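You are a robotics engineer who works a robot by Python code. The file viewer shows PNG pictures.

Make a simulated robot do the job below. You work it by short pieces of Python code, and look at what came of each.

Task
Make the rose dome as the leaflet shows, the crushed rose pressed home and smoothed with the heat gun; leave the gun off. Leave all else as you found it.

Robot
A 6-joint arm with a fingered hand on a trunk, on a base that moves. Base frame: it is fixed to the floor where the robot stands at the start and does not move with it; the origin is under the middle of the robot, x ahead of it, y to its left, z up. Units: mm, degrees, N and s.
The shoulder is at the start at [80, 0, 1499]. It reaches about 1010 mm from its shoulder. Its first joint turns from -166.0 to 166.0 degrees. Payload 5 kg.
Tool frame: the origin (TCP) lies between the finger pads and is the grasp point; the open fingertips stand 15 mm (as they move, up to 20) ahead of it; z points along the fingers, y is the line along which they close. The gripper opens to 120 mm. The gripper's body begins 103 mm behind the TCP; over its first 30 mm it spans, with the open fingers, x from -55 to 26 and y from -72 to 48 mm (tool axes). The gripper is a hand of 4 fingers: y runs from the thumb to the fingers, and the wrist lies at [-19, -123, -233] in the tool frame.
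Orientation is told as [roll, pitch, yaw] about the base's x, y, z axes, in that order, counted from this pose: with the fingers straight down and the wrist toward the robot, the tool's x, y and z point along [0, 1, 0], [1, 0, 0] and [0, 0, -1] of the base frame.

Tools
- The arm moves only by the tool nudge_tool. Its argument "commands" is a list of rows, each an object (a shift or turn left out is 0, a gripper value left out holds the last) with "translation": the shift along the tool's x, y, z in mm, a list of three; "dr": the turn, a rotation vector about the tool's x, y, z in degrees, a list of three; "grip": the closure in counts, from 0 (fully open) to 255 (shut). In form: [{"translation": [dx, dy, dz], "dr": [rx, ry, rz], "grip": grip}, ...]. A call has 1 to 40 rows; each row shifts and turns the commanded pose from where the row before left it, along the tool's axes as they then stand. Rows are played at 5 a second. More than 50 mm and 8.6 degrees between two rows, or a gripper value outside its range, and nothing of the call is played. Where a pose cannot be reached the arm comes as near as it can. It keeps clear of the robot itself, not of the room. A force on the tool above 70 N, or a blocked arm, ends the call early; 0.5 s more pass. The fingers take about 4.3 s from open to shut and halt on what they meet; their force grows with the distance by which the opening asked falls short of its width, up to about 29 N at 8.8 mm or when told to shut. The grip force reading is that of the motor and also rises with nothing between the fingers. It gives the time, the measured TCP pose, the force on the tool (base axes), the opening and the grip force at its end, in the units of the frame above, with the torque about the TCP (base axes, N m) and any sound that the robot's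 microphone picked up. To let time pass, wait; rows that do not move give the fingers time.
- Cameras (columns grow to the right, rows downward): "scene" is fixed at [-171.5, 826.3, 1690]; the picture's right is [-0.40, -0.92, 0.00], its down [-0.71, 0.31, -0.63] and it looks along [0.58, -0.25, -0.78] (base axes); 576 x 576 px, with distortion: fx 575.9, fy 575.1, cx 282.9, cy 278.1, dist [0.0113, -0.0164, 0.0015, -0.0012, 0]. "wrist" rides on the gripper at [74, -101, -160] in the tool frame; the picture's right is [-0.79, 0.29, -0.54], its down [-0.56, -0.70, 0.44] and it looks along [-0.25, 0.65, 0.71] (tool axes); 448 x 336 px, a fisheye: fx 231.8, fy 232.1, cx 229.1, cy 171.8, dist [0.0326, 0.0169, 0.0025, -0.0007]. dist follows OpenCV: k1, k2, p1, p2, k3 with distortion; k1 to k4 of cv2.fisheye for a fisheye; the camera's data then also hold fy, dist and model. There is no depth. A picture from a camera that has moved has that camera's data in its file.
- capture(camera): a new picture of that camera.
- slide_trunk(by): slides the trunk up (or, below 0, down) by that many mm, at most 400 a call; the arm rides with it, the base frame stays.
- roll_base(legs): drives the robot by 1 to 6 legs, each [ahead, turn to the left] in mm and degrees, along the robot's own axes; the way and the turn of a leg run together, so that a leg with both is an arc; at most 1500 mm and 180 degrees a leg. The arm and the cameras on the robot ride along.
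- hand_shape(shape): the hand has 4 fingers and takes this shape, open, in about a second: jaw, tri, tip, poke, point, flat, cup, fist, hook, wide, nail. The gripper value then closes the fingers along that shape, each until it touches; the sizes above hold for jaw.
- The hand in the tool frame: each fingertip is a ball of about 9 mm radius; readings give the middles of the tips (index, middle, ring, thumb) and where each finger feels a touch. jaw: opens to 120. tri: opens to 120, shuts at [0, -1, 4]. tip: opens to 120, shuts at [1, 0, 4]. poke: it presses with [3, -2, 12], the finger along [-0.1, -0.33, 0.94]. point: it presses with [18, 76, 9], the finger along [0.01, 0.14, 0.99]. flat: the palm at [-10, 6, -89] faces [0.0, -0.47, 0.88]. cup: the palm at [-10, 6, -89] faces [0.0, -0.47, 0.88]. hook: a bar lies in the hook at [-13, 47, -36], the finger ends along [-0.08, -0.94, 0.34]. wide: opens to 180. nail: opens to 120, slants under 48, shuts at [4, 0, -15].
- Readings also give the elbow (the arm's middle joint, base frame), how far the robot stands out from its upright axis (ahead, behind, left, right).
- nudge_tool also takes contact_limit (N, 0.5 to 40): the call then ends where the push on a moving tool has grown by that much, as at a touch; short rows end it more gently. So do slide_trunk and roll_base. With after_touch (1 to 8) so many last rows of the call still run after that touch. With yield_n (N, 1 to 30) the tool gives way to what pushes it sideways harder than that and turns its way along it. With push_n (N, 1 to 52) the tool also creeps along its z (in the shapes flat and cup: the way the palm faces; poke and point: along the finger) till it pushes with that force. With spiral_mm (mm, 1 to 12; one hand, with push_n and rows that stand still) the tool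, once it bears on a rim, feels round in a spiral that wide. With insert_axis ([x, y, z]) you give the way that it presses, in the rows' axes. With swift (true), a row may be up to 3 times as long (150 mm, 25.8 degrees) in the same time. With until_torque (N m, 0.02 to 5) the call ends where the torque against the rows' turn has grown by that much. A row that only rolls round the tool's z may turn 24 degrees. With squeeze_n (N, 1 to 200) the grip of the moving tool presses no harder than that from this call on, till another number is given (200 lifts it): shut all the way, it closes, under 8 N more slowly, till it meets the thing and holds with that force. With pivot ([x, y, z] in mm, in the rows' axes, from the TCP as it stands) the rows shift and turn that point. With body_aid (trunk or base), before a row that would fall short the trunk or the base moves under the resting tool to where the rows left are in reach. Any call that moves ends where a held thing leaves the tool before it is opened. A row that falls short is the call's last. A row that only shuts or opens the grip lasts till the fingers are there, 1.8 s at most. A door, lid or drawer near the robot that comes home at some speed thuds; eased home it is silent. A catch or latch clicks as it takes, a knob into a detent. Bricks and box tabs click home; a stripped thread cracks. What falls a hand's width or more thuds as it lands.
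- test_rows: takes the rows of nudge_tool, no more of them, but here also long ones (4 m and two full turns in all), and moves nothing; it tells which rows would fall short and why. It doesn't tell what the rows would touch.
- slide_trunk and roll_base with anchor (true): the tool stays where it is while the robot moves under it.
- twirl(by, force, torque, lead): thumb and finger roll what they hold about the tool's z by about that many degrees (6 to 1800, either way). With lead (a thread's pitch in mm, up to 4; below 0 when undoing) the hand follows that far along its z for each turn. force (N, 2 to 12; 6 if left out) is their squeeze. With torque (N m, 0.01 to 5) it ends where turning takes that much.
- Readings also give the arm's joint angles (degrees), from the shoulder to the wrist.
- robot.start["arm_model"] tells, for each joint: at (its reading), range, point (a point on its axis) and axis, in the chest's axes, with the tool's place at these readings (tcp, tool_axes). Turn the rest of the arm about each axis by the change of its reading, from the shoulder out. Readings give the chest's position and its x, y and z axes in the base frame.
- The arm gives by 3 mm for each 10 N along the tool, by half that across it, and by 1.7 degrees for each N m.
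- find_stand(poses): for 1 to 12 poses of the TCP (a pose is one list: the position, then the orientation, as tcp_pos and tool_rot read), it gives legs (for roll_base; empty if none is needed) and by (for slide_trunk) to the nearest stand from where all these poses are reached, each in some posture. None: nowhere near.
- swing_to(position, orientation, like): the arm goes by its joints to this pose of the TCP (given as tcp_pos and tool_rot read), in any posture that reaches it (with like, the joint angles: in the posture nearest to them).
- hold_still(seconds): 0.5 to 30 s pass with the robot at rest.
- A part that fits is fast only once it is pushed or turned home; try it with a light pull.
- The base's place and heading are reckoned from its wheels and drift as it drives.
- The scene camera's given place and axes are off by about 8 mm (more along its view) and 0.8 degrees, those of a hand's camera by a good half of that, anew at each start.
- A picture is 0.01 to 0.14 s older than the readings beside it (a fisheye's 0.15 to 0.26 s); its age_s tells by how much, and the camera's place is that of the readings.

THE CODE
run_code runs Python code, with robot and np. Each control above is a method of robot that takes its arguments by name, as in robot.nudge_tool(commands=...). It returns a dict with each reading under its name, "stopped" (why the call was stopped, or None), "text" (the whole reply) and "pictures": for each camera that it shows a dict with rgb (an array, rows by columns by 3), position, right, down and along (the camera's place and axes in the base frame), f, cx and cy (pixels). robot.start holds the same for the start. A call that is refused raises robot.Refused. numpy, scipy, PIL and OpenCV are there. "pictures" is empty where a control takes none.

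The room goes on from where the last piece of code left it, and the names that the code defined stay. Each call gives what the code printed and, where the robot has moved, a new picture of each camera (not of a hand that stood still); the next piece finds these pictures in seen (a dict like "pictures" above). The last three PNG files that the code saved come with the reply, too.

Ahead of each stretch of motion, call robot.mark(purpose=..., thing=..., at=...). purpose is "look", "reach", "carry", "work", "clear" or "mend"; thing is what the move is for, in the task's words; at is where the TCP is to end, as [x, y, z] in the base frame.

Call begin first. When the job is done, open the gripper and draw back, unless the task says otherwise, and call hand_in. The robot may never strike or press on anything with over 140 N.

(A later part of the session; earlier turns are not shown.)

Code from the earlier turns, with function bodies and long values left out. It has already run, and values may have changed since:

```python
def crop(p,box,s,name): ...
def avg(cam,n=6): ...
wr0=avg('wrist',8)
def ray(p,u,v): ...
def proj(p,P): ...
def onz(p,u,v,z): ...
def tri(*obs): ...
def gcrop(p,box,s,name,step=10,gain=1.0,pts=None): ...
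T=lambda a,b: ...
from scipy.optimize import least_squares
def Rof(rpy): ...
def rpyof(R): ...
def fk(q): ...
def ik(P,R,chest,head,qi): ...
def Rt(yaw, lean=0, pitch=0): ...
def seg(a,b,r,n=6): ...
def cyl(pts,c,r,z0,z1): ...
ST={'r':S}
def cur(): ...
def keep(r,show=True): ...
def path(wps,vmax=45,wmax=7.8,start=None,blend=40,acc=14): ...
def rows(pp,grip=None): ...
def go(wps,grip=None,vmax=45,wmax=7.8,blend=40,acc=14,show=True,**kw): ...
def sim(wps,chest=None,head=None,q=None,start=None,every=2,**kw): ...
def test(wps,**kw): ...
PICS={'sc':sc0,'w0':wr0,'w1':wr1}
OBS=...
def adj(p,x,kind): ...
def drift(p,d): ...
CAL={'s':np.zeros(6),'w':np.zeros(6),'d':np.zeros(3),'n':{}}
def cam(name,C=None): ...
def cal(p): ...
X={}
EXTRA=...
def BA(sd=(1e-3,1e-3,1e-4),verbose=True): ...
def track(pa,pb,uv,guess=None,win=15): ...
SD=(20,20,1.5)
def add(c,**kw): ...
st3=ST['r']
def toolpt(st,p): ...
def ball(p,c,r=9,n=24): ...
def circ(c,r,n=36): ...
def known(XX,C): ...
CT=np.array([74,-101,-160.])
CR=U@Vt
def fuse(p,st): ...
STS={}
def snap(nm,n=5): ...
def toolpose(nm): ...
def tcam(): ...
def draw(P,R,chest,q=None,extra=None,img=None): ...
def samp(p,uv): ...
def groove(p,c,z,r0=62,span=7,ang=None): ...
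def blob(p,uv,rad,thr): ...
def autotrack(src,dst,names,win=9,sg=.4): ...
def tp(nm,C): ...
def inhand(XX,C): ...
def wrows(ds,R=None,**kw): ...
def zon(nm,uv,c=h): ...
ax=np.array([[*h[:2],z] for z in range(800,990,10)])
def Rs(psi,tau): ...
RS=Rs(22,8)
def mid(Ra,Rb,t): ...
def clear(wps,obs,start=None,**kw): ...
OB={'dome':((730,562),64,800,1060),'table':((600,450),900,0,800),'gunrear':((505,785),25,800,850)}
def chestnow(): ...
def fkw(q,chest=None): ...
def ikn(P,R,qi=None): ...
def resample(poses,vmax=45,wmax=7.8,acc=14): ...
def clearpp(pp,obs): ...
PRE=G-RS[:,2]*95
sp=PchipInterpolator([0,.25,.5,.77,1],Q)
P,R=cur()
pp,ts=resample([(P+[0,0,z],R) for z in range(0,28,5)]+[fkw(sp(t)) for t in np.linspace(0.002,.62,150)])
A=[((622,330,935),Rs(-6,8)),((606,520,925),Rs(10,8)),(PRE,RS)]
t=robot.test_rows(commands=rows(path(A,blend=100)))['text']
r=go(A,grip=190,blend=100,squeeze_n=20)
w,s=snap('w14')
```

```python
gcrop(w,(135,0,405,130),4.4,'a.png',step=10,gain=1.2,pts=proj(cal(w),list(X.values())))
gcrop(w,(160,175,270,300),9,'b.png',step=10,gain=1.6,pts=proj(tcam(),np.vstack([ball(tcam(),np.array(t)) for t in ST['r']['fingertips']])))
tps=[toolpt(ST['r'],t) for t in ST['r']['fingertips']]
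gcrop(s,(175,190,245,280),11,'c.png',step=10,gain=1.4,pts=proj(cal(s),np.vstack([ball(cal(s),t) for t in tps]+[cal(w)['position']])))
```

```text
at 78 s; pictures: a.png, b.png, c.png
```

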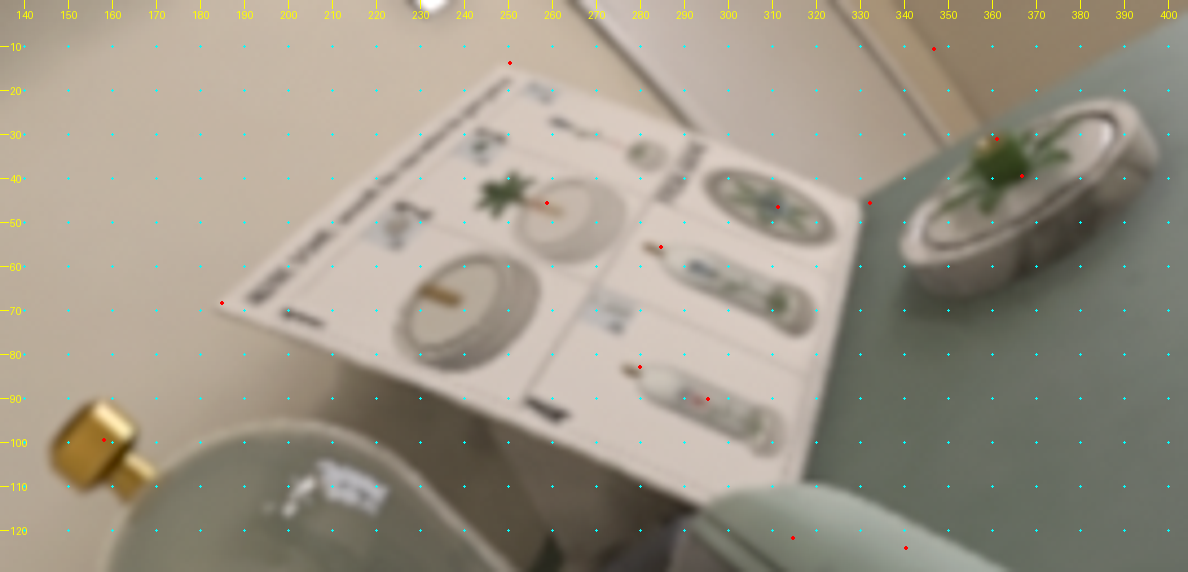

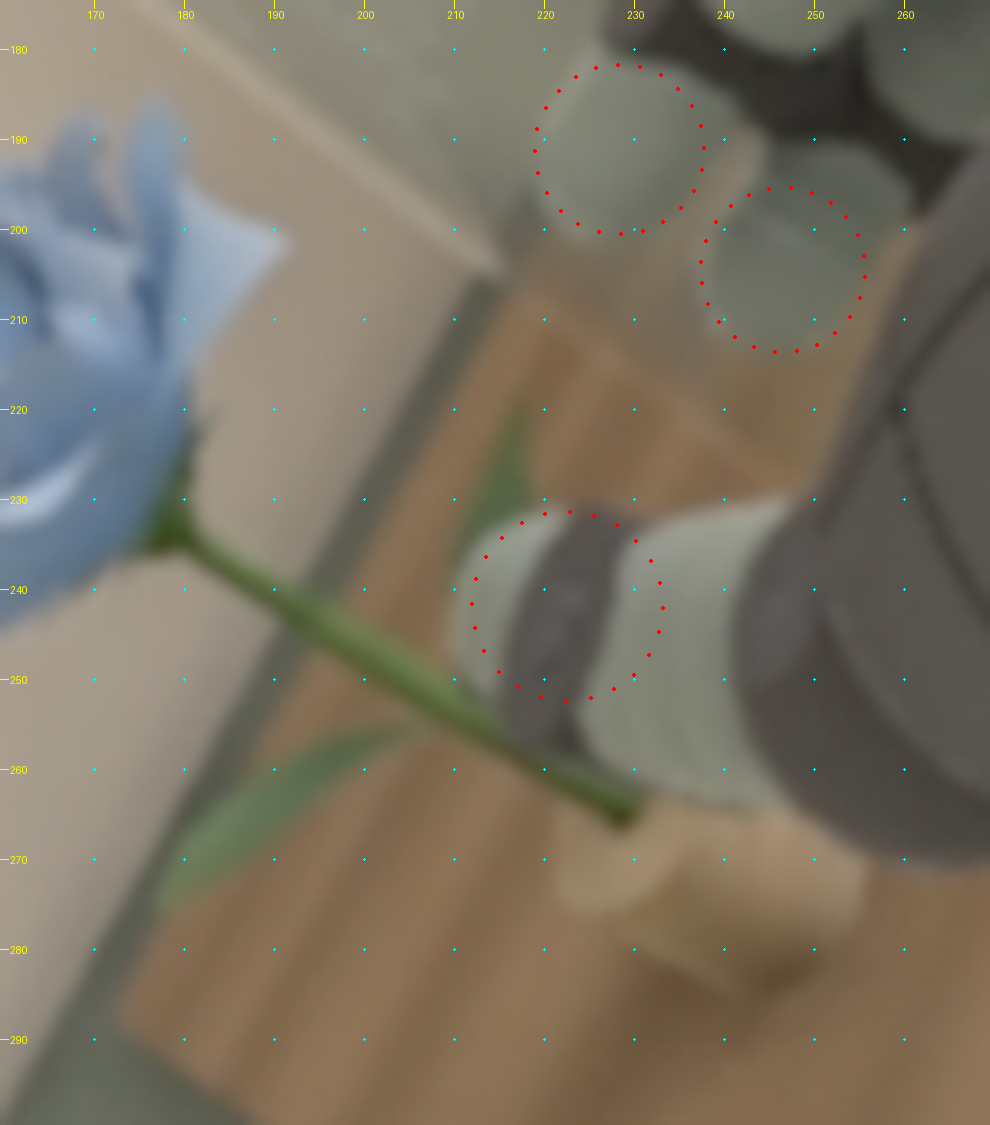

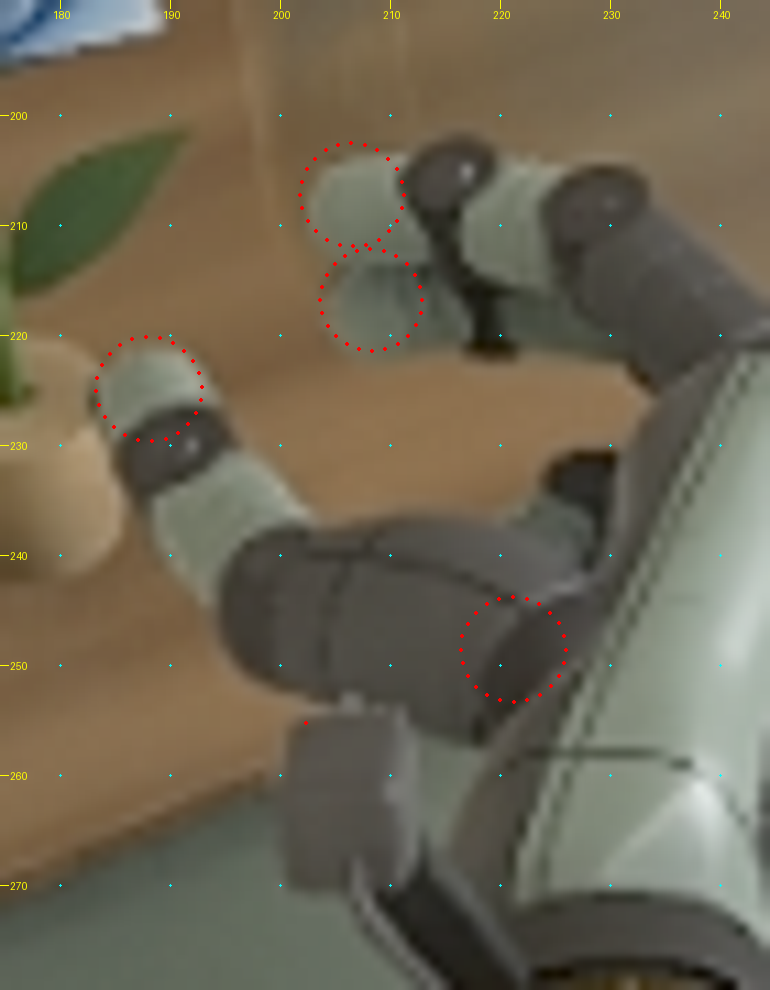

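```python
GRP={'w0':'a','w1':'b','w2':'c','w3':'d','w4':'d','w5':'d','w9':'e','w10':'e','w13':'f','w14':'g'}
def BA(sd=SD,verbose=True,show=None):
    names=[n for n in OBS if len(OBS[n])>1];wn=[n for n in PICS if PICS[n]['model']=='fisheye' and any(n in o for o in OBS.values())]
    x0=np.r_[CAL['s'],CAL['w'],CAL['d'],np.concatenate([CAL['n'].get(n,np.zeros(6)) for n in wn]),np.concatenate([X[n] if n in X else tri(*[(cam(c),*uv[:2]) for c,uv in OBS[n].items()])[0] for n in names])]
    def un(x):
        C={'s':x[:6],'w':x[6:12],'d':x[12:15],'n':{n:x[15+6*i:21+6*i] for i,n in enumerate(wn)}}
        o=15+6*len(wn);return C,{n:x[o+3*i:o+3*i+3] for i,n in enumerate(names)}
    gs={}
    for n in wn: gs.setdefault(GRP.get(n,n),[]).append(n)
    def f(x,rep=False):
        C,XX=un(x);res=[C['s']/[8,8,14,.8,.8,.8],C['w']/[4,4,6,.45,.45,.45],C['d']/sd]
        for g in gs.values():
            N=np.array([C['n'][n] for n in g]);m=N.mean(0);res+=[m/[1.2,1.2,1.2,.3,.3,.3],((N-m)/[.6,.6,.6,.13,.13,.13]).ravel()]
        for c in PICS:
            ns=[n for n in names if c in OBS[n]]
            if not ns: continue
            e=proj(cam(c,C),[XX[n] for n in ns])-np.array([OBS[n][c][:2] for n in ns])
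            sg=np.array([OBS[n][c][2] if len(OBS[n][c])>2 else .5 for n in ns])
            if rep and np.abs(e).max()>.8: print(c,{n:v.round(1).tolist() for n,v in zip(ns,e) if np.abs(v).max()>.8})
            res.append((e/sg[:,None]).ravel())
        for g in EXTRA: res.append(np.ravel(g(XX,C)))
        return np.concatenate(res)
    r=least_squares(f,x0,loss='soft_l1',f_scale=2,x_scale='jac',max_nfev=12)
    C,XX=un(r.x);CAL.update(C);X.update(XX)
    sg=un(np.sqrt(np.diag(np.linalg.pinv(r.jac.T@r.jac))))
    if verbose:
        f(r.x,True);print('s',C['s'].round(2),'w',C['w'].round(2),'d',C['d'].round(2))
        for n in (show or names):print(n,XX[n].round(1),sg[1][n].round(1))
ft3=st3['fingertips'];ft14=STS['w14']['fingertips']
KW=[(ft3[0],(241,187.7),1),(ft3[3],(215.3,255.5),1.5),(ft14[0],(228.5,192),1),(ft14[1],(246,204.3),1)]
KS=[('w3',ft3[0],(111.3,59.8),.8),('w3',ft3[3],(114.3,82.3),1),('w14',ft14[0],(207.2,208.3),.6),('w14',ft14[1],(208.5,217.4),.6),('w14',ft14[3],(188,225.7),.8)]
def known(XX,C):
    p=dict(wr0);p['position']=CT;p['right'],p['down'],p['along']=CR.T;tc=adj(p,C['w'],0);sc_=cam('sc',C)
    out=[(proj(tc,P)[0]-uv)/s for P,uv,s in KW]
    for nm,t,uv,s in KS:
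        P,R=tp(nm,C);out.append((proj(sc_,P+R@t)[0]-uv)/s)
    return np.concatenate(out)
EXTRA[1]=known
add('w13',r2=(129.4,243.3,.4),d5=(179,255.2),lrose=(223,202.7),lTR=(120,155.5),lBR=(253.5,185,1.5))
add('w14',knob=(155.7,100.9,.7),lTL=(182.3,70,.7),lTR=(248.7,14.8,1),lBR=(330.3,45.3,.7),d4=(277.8,83.7),d5=(282.5,55.7),r4=(293,90.5),lrose=(309.3,46.2),bBL=(172.2,288.3),hold=(228.8,264.6),tube=(358.8,31.5,1),lfR=(218,217,1),lfL=(175.5,277.5,1),pet=(192,201.3,.7))
add('sc',lfR=(192,201,.7),lfL=(150,213,.7),pet=(189.7,192,.7));add('w1',lfR=(203,152,1),lfL=(171,120,1),pet=(210,148.3,.7));add('w4',lfR=(209,327,1));add('w3',lfL=(76.5,285,1))
BA(show=['hold','tube','tubeb','knob','lfR','lfL','pet','bFL','swI','swO'])
h=X['hold'];print(zon('w14',(181,234.7),h),zon('w14',(200,247),h),zon('sc',(170.1,198),h),toolpose('w14')[0],rpyof(toolpose('w14')[1]))
print({k:v.round(2) for k,v in CAL['n'].items()})
```

```text
w3 {'bBL': [-0.1, 0.8], 'hold': [0.0, 1.0]}
w5 {'lBL': [0.3, 1.1]}
w9 {'lTL': [-0.8, 0.3]}
s [  1.13   1.18 -18.24   0.48   0.04   0.22] w [-1.25  0.25 -3.93 -0.29 -0.37 -0.09] d [-13.48  -2.53   0.47]
hold [676.3 695.8 840.5] [1.5 1.2 1.5]
tube [618.2 124.2 847.1] [1.8 1.6 1.7]
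tubeb [618.2 124.2 821.6] [1.8 1.6 1.9]
knob [ 733.3  561.6 1046.8] [1.7 1.3 1.5]
lfR [681.8 651.1 888.3] [1.8 1.4 1.7]
lfL [667.5 741.8 901.2] [1.9 1.4 1.8]
pet [651.2 658.9 940.5] [3.  1.3 1.9]
bFL [585.4 757.7 804.2] [1.6 1.3 1.7]
swI [507.  794.7 846.6] [2.3 1.3 3.6]
swO [509.2 782.9 844.4] [2.4 1.3 3.6]
[676.3 695.8 920.8] [676.3 695.9 890.9] [676.3 695.2 916.8] [588.86999742 660.32720592 921.05595226] [ 82.20269874   0.34601615 -68.49209743]
{'w0': array([ 0.26, -0.28,  0.2 ,  0.03,  0.1 ,  0.05]), 'w1': array([-0.42,  0.3 , -0.02, -0.25,  0.02, -0.27]), 'w2': array([ 0.25, -0.12, -0.01,  0.02,  0.09,  0.08]), 'w3': array([-0.15, -0.16, -0.5 , -0.09, -0.34, -0.37]), 'w4': array([-0.23, -1.54, -0.39,  0.29, -0.3 , -0.22]), 'w5': array([-0.3 , -0.91, -0.48,  0.09, -0.3 , -0.22]), 'w9': array([ 0.34, -0.14, -0.44,  0.15, -0.01,  0.27]), 'w10': array([ 1.03,  0.21, -1.05,  0.2 ,  0.08,  0.32]), 'w13': array([ 0.39,  0.44,  0.17, -0.13,  0.19, -0.14]), 'w14': array([ 0.98, -0.26,  0.26,  0.18,  0.22,  0.15])}
at 78 s; pictures: none, as the robot has not moved
```

```python
Pf,Rf=toolpose('w14');P,R=cur()
tgt=np.array([676.3,695.6,905.5])-Rf@[0,-1,4.2];d=tgt-Pf;print(d)
r=go([(P+d*.7,R)],vmax=20,acc=8,grip=200,show=False)
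w,s=snap('w15');GRP['w15']='g'
def calg(nm,ref): return adj(PICS[nm],CAL['w']+CAL['n'][ref],0)
ax=np.array([[*h[:2],z] for z in range(840,930,10)])
print(r['text'])
gcrop(w,(150,150,290,310),6.5,'a.png',step=10,gain=1.6,pts=proj(calg('w15','w14'),ax))
gcrop(s,(140,160,240,260),10,'b.png',step=10,gain=1.4)
```

```text
[ 83.92647385  32.81363545 -14.99219233]
time_s: 79.0
tcp_pos: [647.7, 682.9, 911.9]
tool_rot: [82.3, 0.2, -68.0]
force: [0.0, 0.3, 0.1]
wrist_torque: [-0.03, 0.03, -0.02]
finger_gap: 23.9
grip_force: 0.0
shape: tri
fingertips: [[10.6, 22.5, 5.0], [-10.4, 22.1, 5.1], [-33.2, -8.3, -65.5], [-0.7, -23.7, 4.5]]
joint angles: [-50.0, 10.5, 0.0, 66.8, 92.4, 71.0, 6.8]
elbow: [206.9, 440.5, 1035.5]
joints allow a turn about the tool's z of: [90.0, -230.0]
trunk travel left (down, up): [-710.0, 130.0]
robot x, y, heading: [66.5, 341.6, 6.4]
stands out: [643.0, 296.0, 389.0, 338.0]
chest position: [65.8, 339.2, 1430.7]
chest axes: [[0.9935, 0.1137, 0.0], [-0.1137, 0.9935, -0.0001], [0.0, 0.0001, 1.0]]
at 79 s; pictures: scene, wrist, a.png, b.png
```

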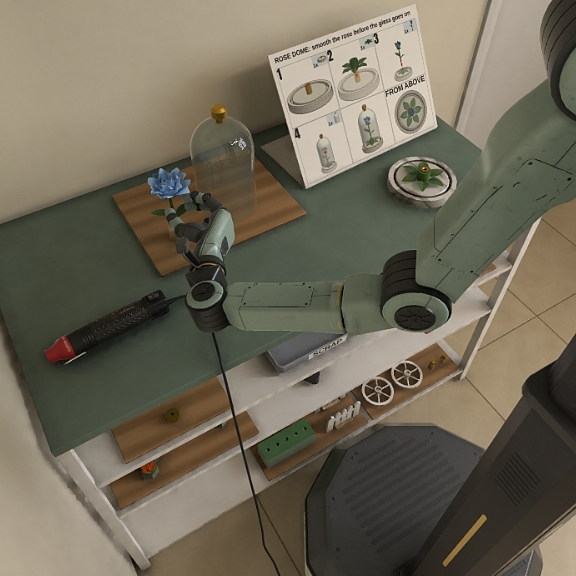

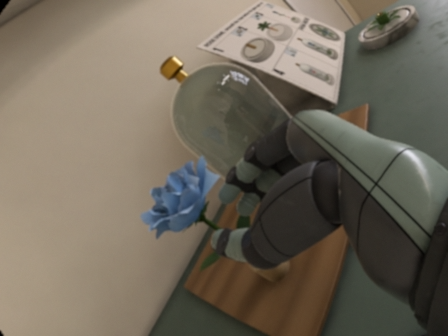

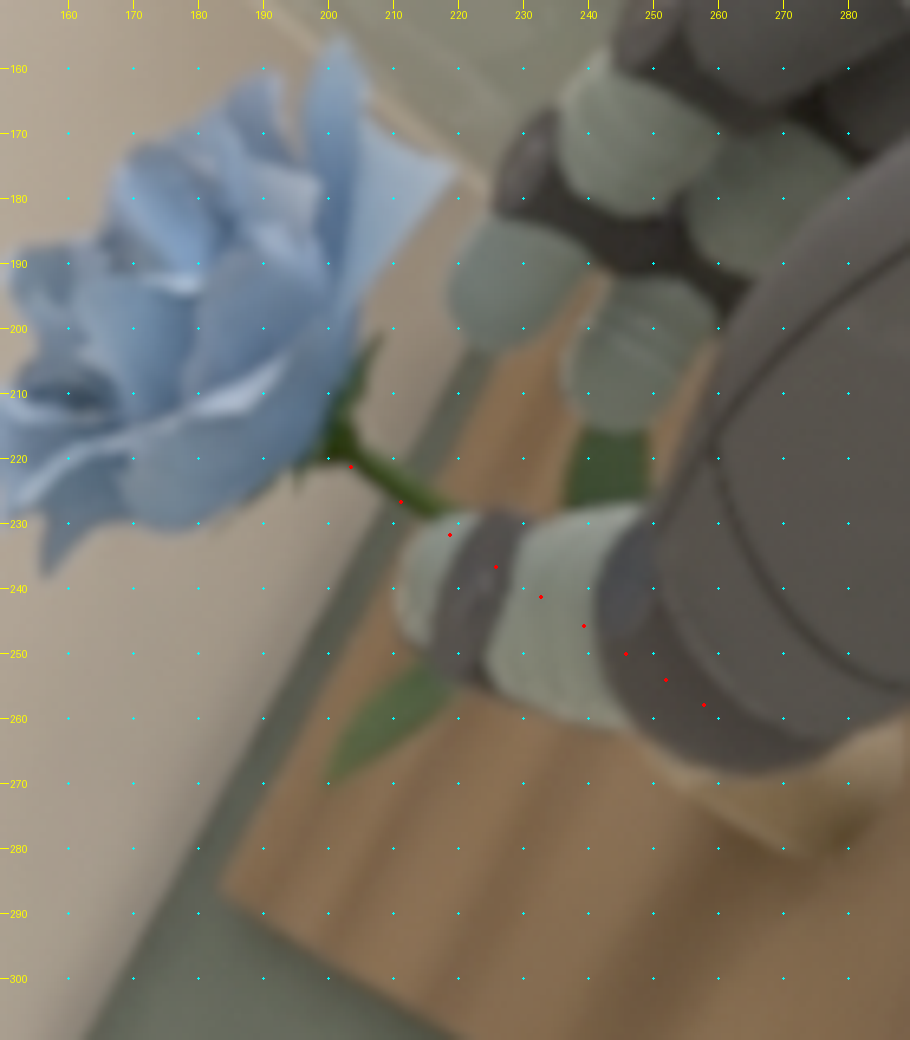

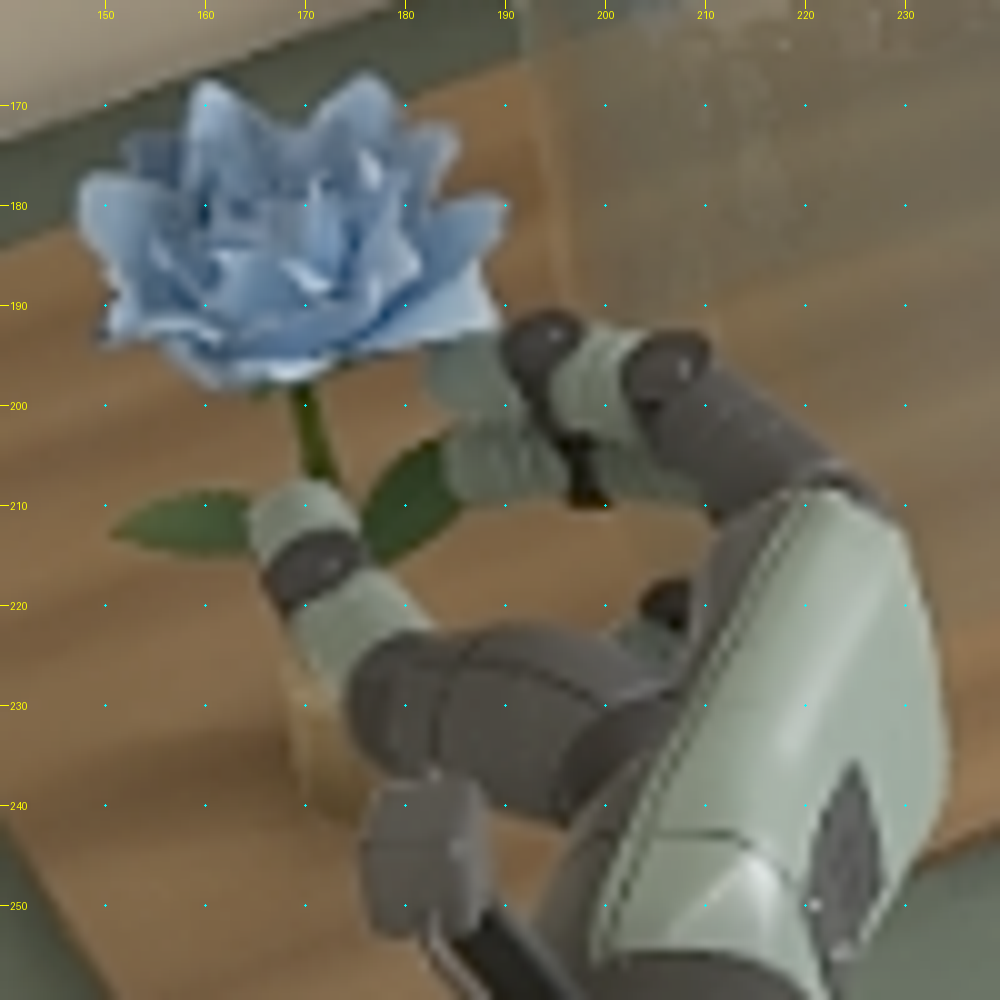

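```python
autotrack('w14','w15',['knob','lTL','lBR','d4','d5','r4','lrose','bBL'],win=13,sg=.6)
OBS['knob']['w15']=(171.3,67.5,1.5)
add('w15',pet=(220.3,175.5,.7),lfL=(199,272.5,1),cal=(204,219.3,.5));add('w14',cal=(180.7,234.4,.5))
EXTRA.append(lambda X,C:(X['cal'][:2]-X['hold'][:2])/1.0)
ft15=STS['w15']['fingertips'];KS+=[('w15',ft15[0],(186.5,196.5),.6),('w15',ft15[1],(188.2,205.5),.6),('w15',ft15[3],(169.2,212),.8)]
BA(show=['hold','cal','pet','knob','tube'])
Pf,Rf=toolpose('w15');P,R=cur()
st_=X['cal']*.8+X['hold']*.2;st_[2]=X['cal'][2]-16
tgt=st_-Rf@[0,-1,4.3];d=tgt-Pf;print(d,Rf.T@d,tgt)
```

```text
knob [172.1  68. ] [172.3  66.5]
lTL [196.3  46.8] [195.5  47.1]
lBR [345.4  32.8] [344.9  31.8]
d4 [297.7  64. ] [297.2  64.1]
d5 [299.7  38.6] [298.7  38.3]
r4 [314.   71.7] [313.   71.1]
lrose [325.  32.] [324.2  31.3]
bBL [183.9 286.8] [182.2 286.2]
w3 {'bBL': [-0.1, 0.8], 'hold': [0.0, 1.0]}
w5 {'lBL': [0.3, 1.0]}
w9 {'lTL': [-0.9, 0.5]}
w15 {'bBL': [1.0, 0.4]}
s [  0.82   1.27 -17.78   0.48   0.07   0.21] w [-1.19  0.16 -3.86 -0.31 -0.36 -0.11] d [-13.58  -2.6    0.46]
hold [676.2 695.5 840.4] [1.5 1.1 1.4]
cal [676.1 695.4 921. ] [1.8 1.1 1.3]
pet [651.1 658.8 940.5] [2.6 1.3 1.6]
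knob [ 733.1  561.5 1046.6] [1.7 1.2 1.4]
tube [617.9 124.1 847.2] [1.8 1.6 1.7]
[25.16653443  9.82119726 -5.33947311] [-1.62589712  0.27811396 27.48816937] [672.53904631 692.92506056 905.60131604]
at 79 s; pictures: none, as the robot has not moved
```

```python
r=go([(P+d+[0,0,.5],R)],vmax=5,acc=3,contact_limit=2.5)
w,s=snap('w16');GRP['w16']='g'
gcrop(w,(150,140,300,310),6,'a.png',step=10,gain=1.6,pts=np.vstack([proj(tcam(),[np.array([0,-1,4.3])+Rf.T@[0,0,z] for z in range(-60,20,5)])]))
gcrop(s,(140,160,240,260),10,'b.png',step=10,gain=1.4)
```

```text
time_s: 80.7 | tcp_pos: [674.3, 694.2, 907.8] | tool_rot: [82.3, 0.2, -68.0] | force: [-0.4, -0.5, 1.2] | wrist_torque: [0.0, -0.01, -0.01] | finger_gap: 24.2 | grip_force: 0.0 | shape: tri | fingertips: [[10.6, 22.5, 5.0], [-10.4, 22.1, 5.1], [-33.2, -8.3, -65.5], [-0.7, -23.7, 4.5]] | touch: [-, [-18.9, 40.6, -0.5], -, [-7.0, -31.2, 6.6]] | joint angles: [-48.0, 14.6, 0.0, 60.2, 91.0, 69.0, 9.5] | joints allow a turn about the tool's z of: [90.0, -230.0] | robot x, y, heading: [66.5, 341.6, 6.4] | chest position: [65.7, 339.4, 1430.7] | stopped: None
at 81 s; pictures: scene, wrist, a.png, b.png
```

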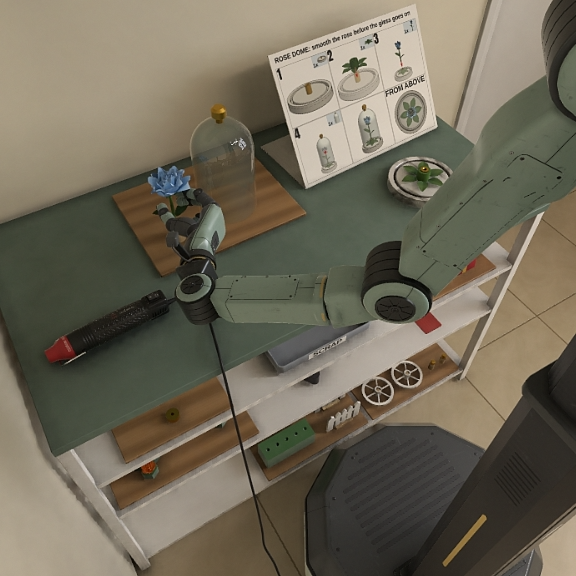

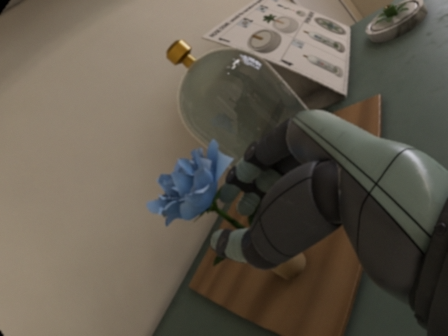

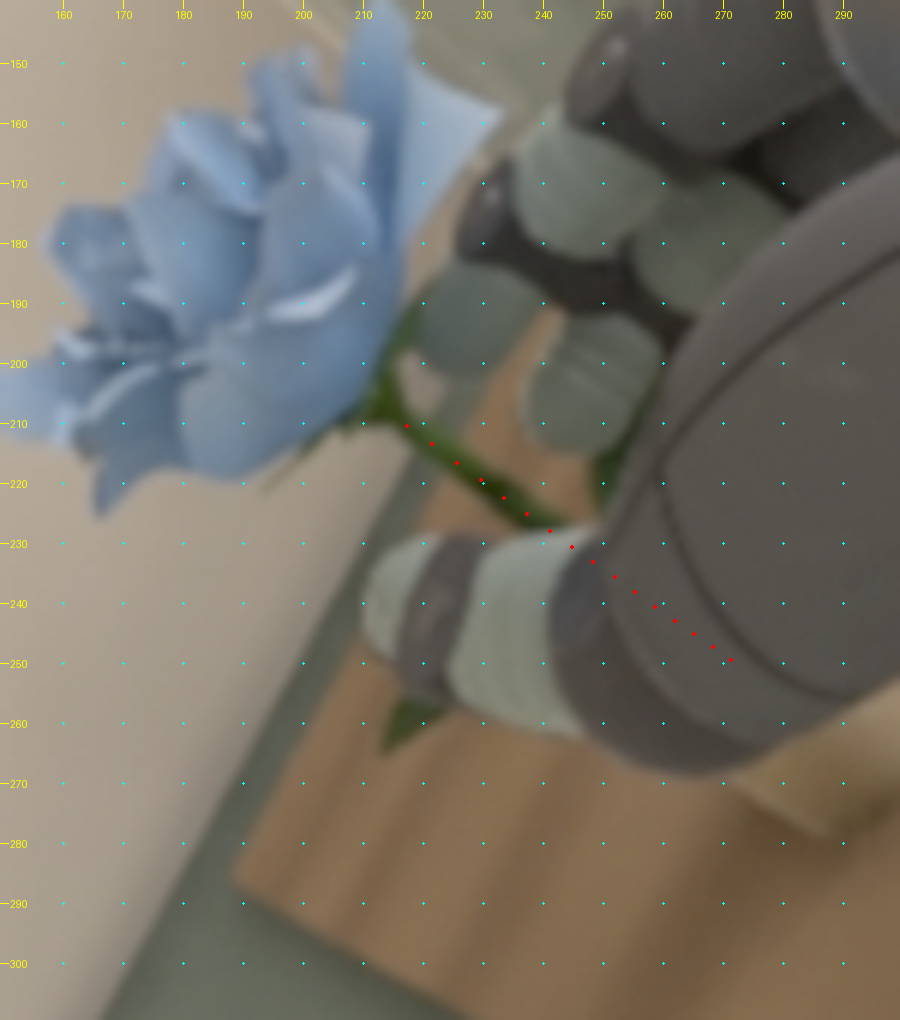

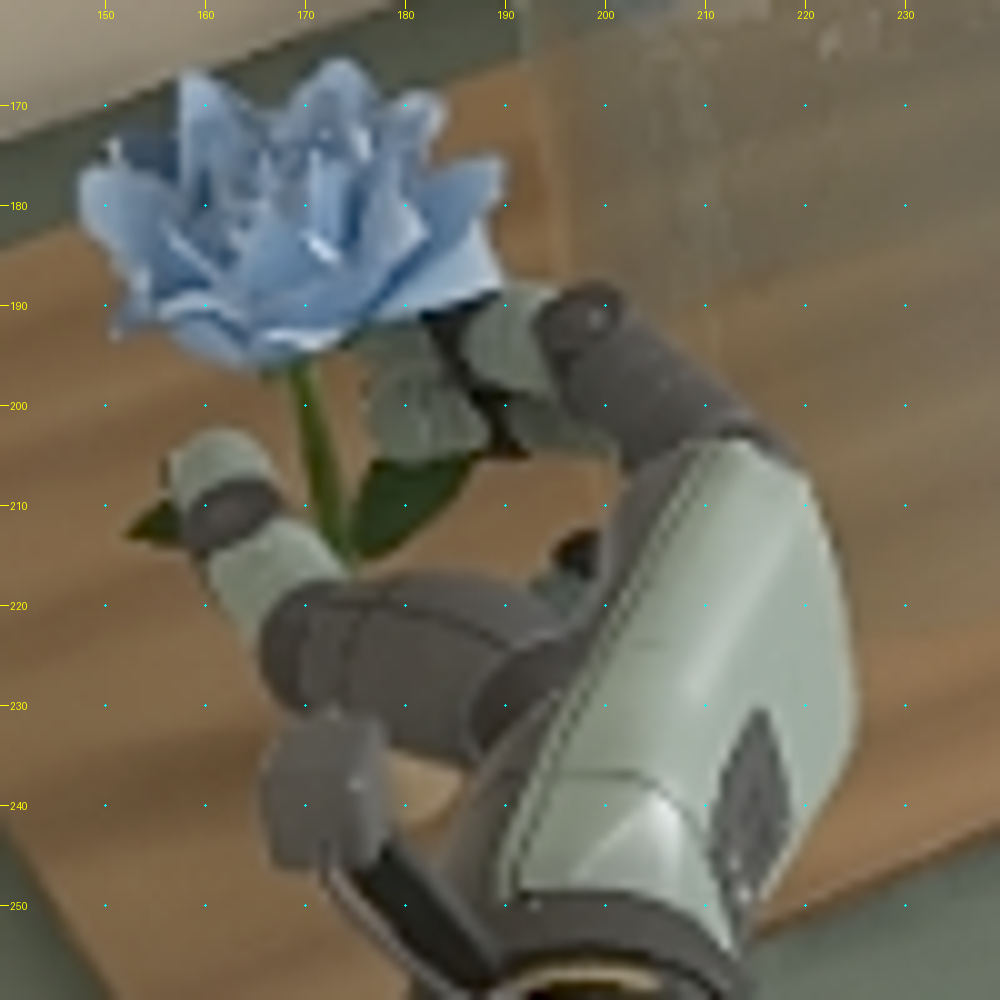

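```python
autotrack('w15','w16',['lTL','lBR','d4','d5','r4','lrose','bBL'],win=13,sg=.6)
def resect(nm,ref,extra=None):
    ns=[n for n in OBS if nm in OBS[n] and n in X];uv=np.array([OBS[n][nm][:2] for n in ns]);sg=np.array([OBS[n][nm][2] if len(OBS[n][nm])>2 else .5 for n in ns])
    def f(x): return np.r_[((proj(adj(PICS[nm],CAL['w']+x,0),[X[n] for n in ns])-uv)/sg[:,None]).ravel(),(x-CAL['n'][ref])/[.8,.8,.8,.2,.2,.2]]
    r=least_squares(f,CAL['n'][ref],loss='soft_l1');CAL['n'][nm]=r.x;print('resect',r.x.round(2),np.abs(r.fun).max().round(1))
resect('w16','w15');Pf,Rf=toolpose('w16');print(Pf)
c1=onz(cam('w16'),215,208.3,921);print(c1,Rf.T@(c1-Pf))
print('pet',tri((cam('sc'),189.5,188.5),(cam('w16'),233.5,158)),onz(cam('w16'),233.5,158,940.5),X['pet'])
print('lfL',onz(cam('sc'),151.5,213.2,901.2),onz(cam('w16'),212.5,266.5,901.2),X['lfL'])
print(proj(cam('sc'),[Pf+Rf@t for t in ST['r']['fingertips']]))
gcrop(w,(190,180,320,290),8,'a.png',step=10,gain=1.8,pts=proj(cam('w16'),np.vstack([circ([*X['hold'][:2],804],17.5),circ(X['hold'],17.5),X['cal']])))
gcrop(PICS['w14'],(150,190,280,300),8,'b.png',step=10,gain=1.8,pts=proj(cam('w14'),np.vstack([circ([*X['hold'][:2],804],17.5),circ(X['hold'],17.5),X['cal']])))
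```

```text
lTL [202.9  36.1] [200.9  37.2]
lBR [351.9  26.6] [350.5  26.2]
d4 [307.   54.8] [305.   55.6]
d5 [307.3  30.6] [305.1  31.1]
r4 [323.7  62.6] [321.   62.7]
lrose [331.7  25.2] [329.8  25.2]
bBL [189.9 286.3] [186.5 285.5]
resect [ 1.06 -0.05 -0.21 -0.01  0.45 -0.04] 1.8
[672.76421471 692.72208958 905.60042342]
[680.92419501 693.99787498 921.        ] [16.38889148  1.72118619  5.81391605]
pet (array([660. , 655.8, 940.7]), [0.6, 0.6]) [659.58492028 655.40278038 940.5       ] [651.07661109 658.81761036 940.53840792]
lfL [664.95204354 738.802537   901.2       ] [666.2527263  738.60058658 901.2       ] [667.40040721 741.45962566 900.45651539]
[[178.65321132 192.29988526]
 [180.75014066 200.71366819]
 [192.66538278 230.6381012 ]
 [161.78198327 207.91936468]]
at 81 s; pictures: a.png, b.png
```

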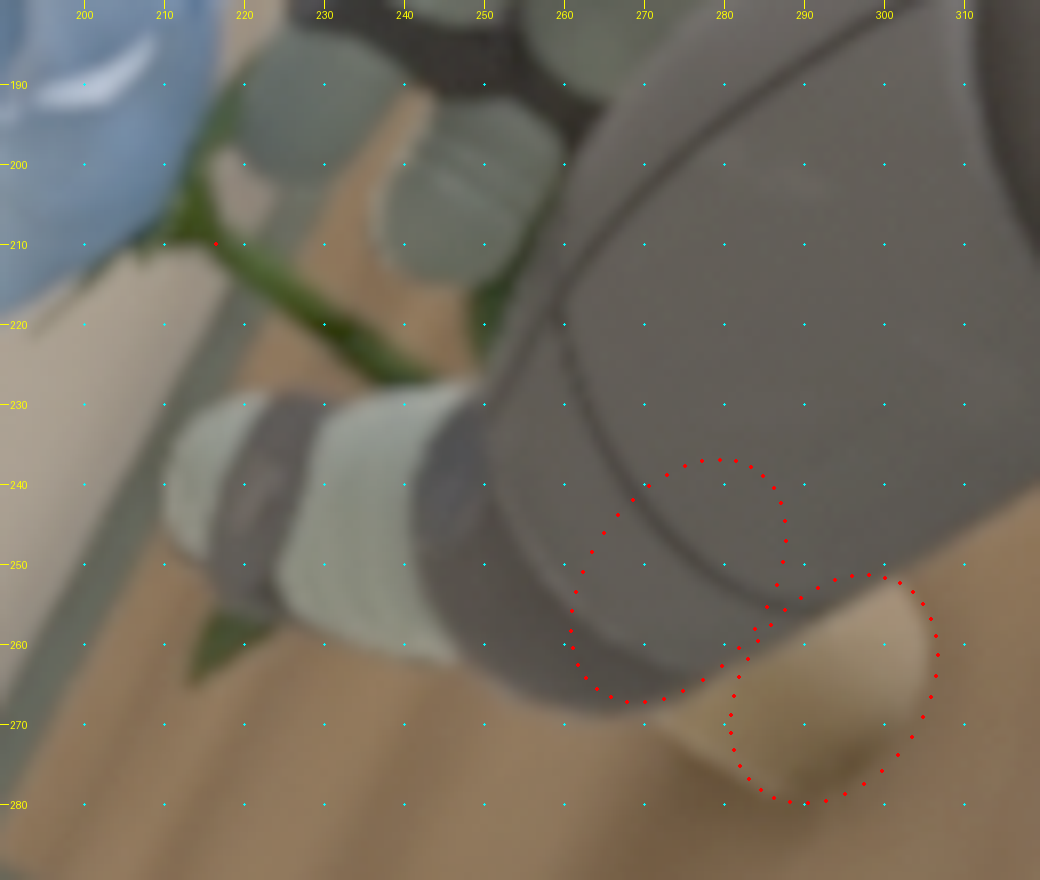

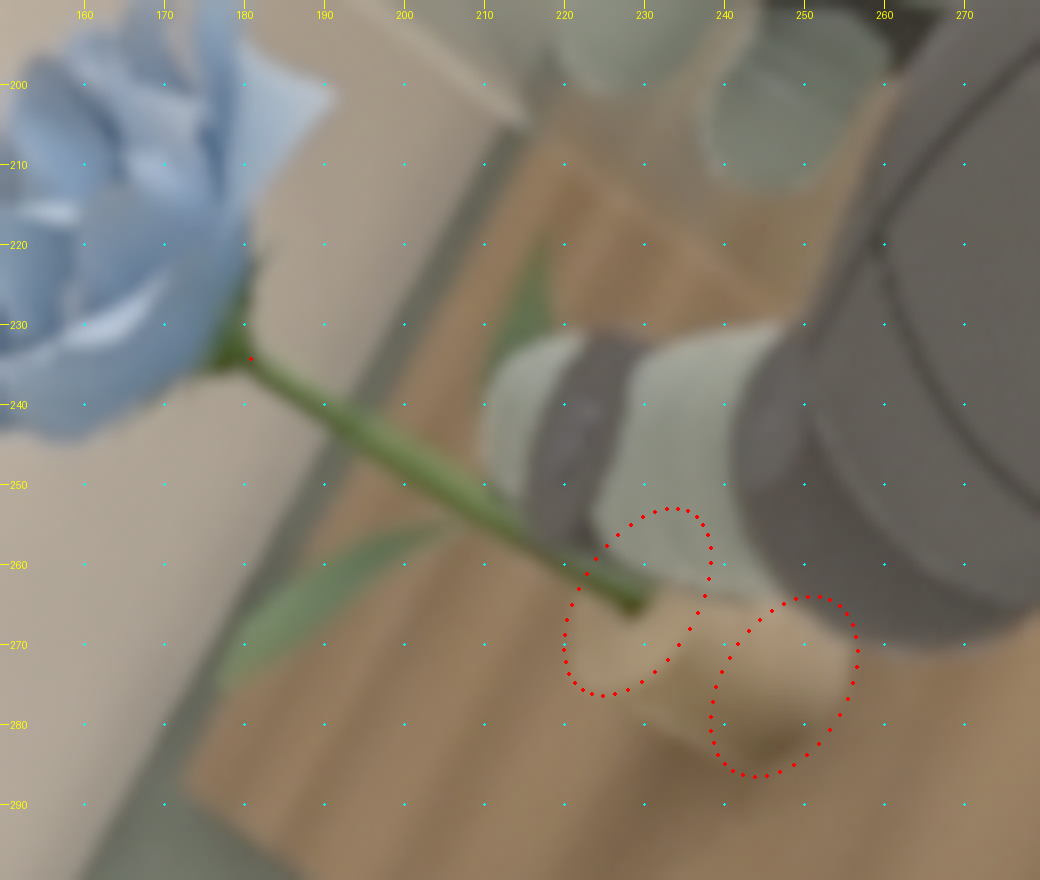

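```python
r=keep(robot.nudge_tool(commands=[{'translation':[.6,.5,1],'grip':255},{'translation':[.3,.5,1.3]},{},{},{},{},{},{}],squeeze_n=16))
w,s=snap('w17');GRP['w17']='g'
gcrop(w,(150,140,320,310),6,'a.png',step=10,gain=1.6,pts=np.vstack([proj(tcam(),[np.array([0,-1,4.3])+Rf.T@[0,0,z] for z in range(-60,20,5)])]))
gcrop(s,(140,160,240,260),10,'b.png',step=10,gain=1.4)
```

```text
time_s: 82.8 | tcp_pos: [676.3, 693.4, 906.8] | tool_rot: [82.3, 0.2, -68.0] | force: [1.8, 0.0, 0.8] | mean force: [0.22, 0.35, -0.03] | wrist_torque: [-0.02, -0.05, -0.01] | finger_gap: 1.5 | grip_force: 11.6 | shape: tri | fingertips: [[10.6, 5.7, 4.1], [-12.1, 8.1, 4.0], [-33.2, -7.2, -75.2], [-0.5, -8.4, 3.1]] | touch: [[13.6, 4.5, -3.1], [-11.4, 2.3, -0.6], -, [0.4, -2.8, -2.2]] | joint angles: [-47.7, 14.9, 0.0, 59.9, 91.0, 68.7, 9.5] | joints allow a turn about the tool's z of: [90.0, -230.0] | robot x, y, heading: [66.5, 341.6, 6.4] | chest position: [65.9, 339.4, 1430.7] | stopped: None
at 83 s; pictures: scene, wrist, a.png, b.png
```

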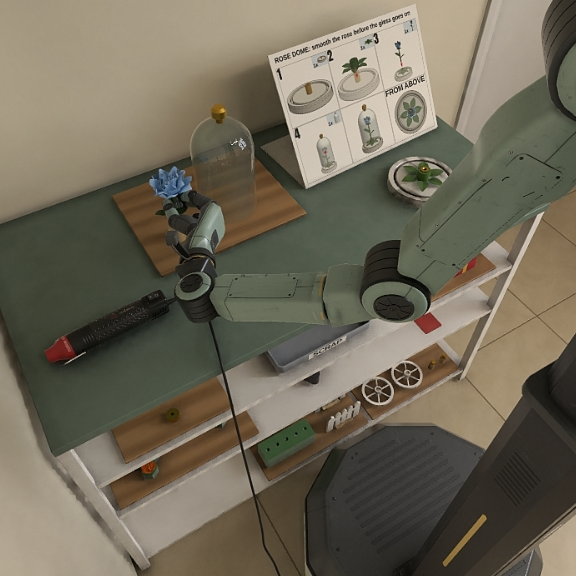

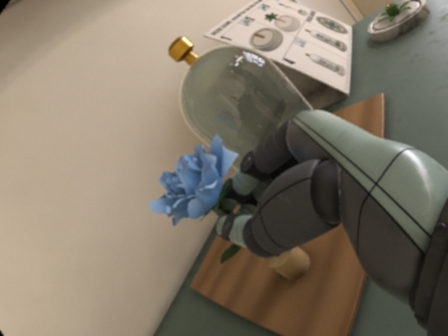

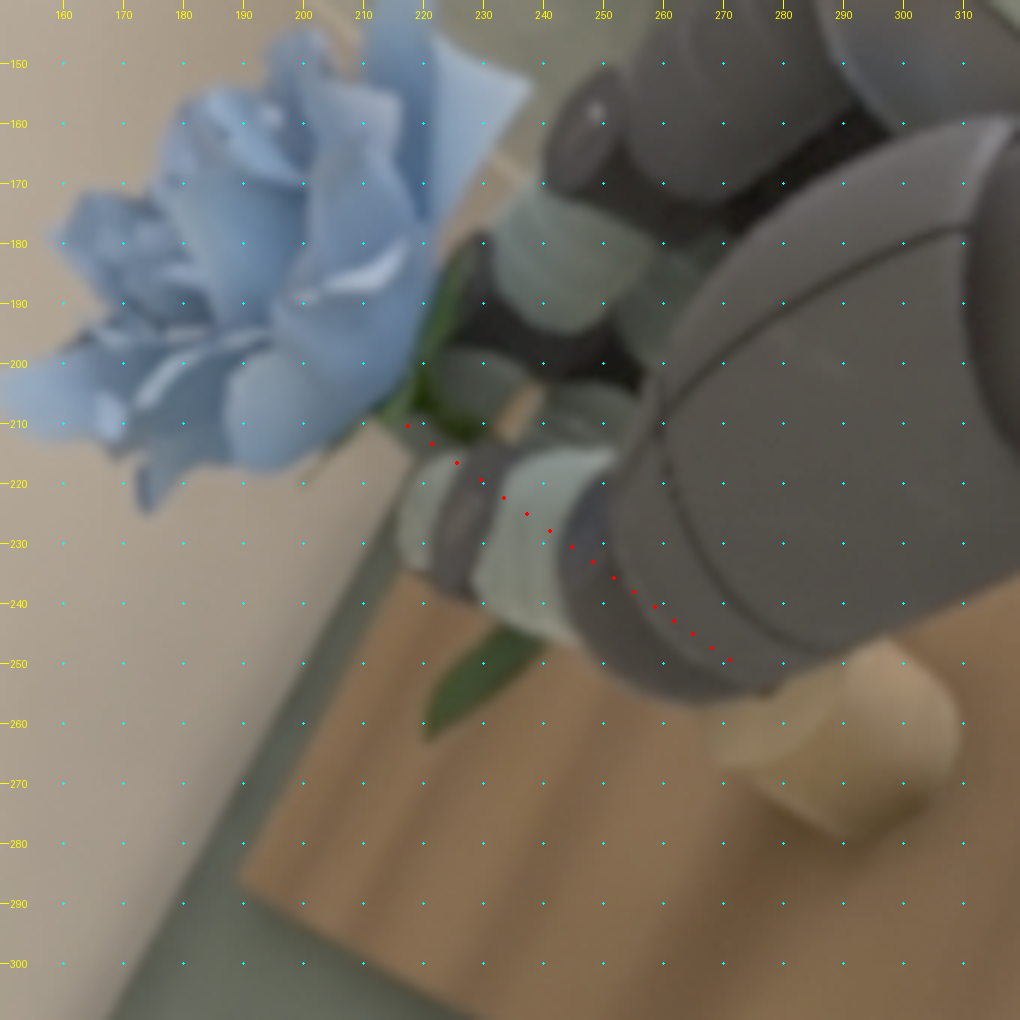

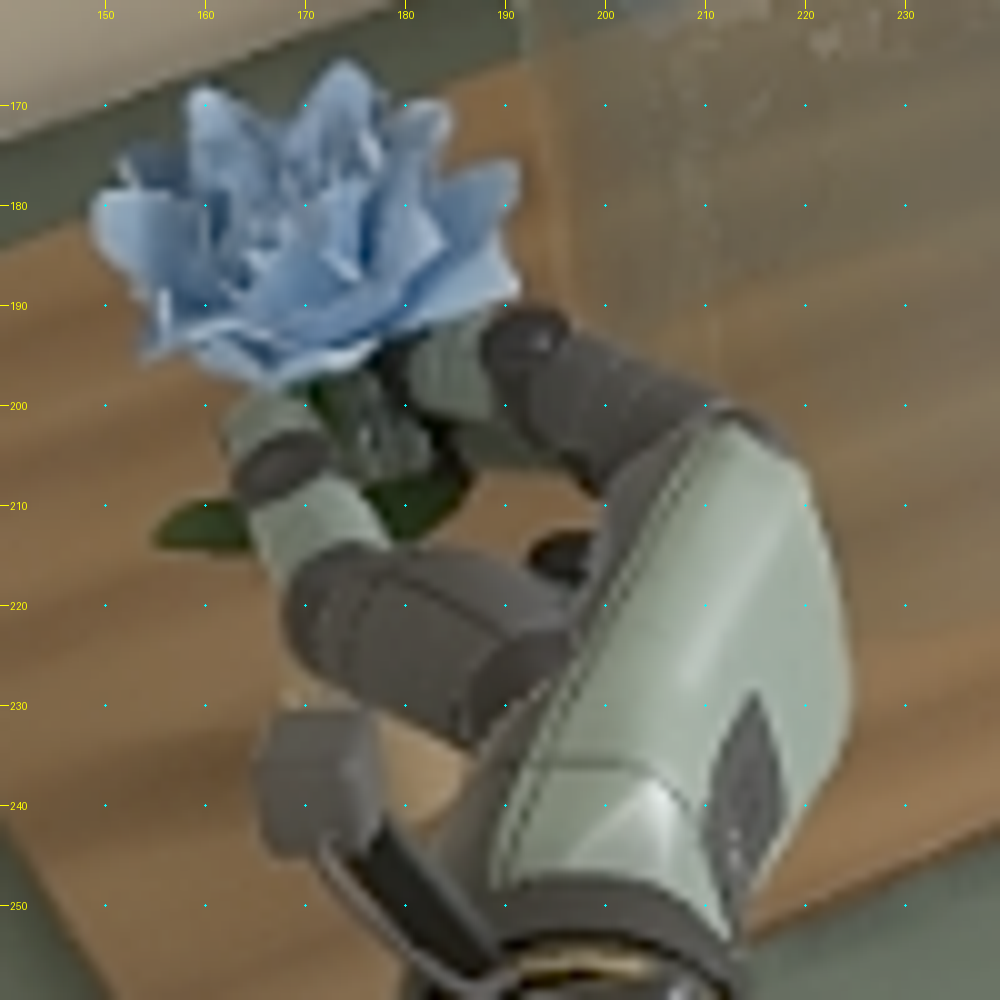

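```python
robot.mark(purpose="mend",thing="crushed rose",at=[672,692,908])
r=keep(robot.nudge_tool(commands=[{'grip':226},{'translation':[.6,-.5,-2.5]},{'translation':[.2,-.5,-2.7]}]))
w,s=snap('w18');GRP['w18']='g'
gcrop(w,(150,140,320,310),6,'a.png',step=10,gain=1.6,pts=np.vstack([proj(tcam(),[np.array([0,-1,4.3])+Rf.T@[0,0,z] for z in range(-60,20,5)])]))
gcrop(s,(140,160,240,260),10,'b.png',step=10,gain=1.4)
```

```text
time_s: 84.6 | tcp_pos: [671.4, 692.4, 909.7] | tool_rot: [82.2, 0.2, -68.0] | force: [0.1, -0.4, 0.3] | wrist_torque: [0.0, 0.0, 0.01] | finger_gap: 11.9 | grip_force: 0.1 | shape: tri | fingertips: [[11.8, 14.4, 4.0], [-11.4, 14.6, 5.1], [-32.7, -7.2, -65.7], [0.3, -17.0, 4.7]] | joint angles: [-48.2, 13.9, 0.0, 61.7, 91.5, 69.1, 8.5] | joints allow a turn about the tool's z of: [90.0, -230.0] | robot x, y, heading: [66.5, 341.6, 6.4] | chest position: [65.7, 339.3, 1430.7] | stopped: None
at 85 s; pictures: scene, wrist, a.png, b.png
```

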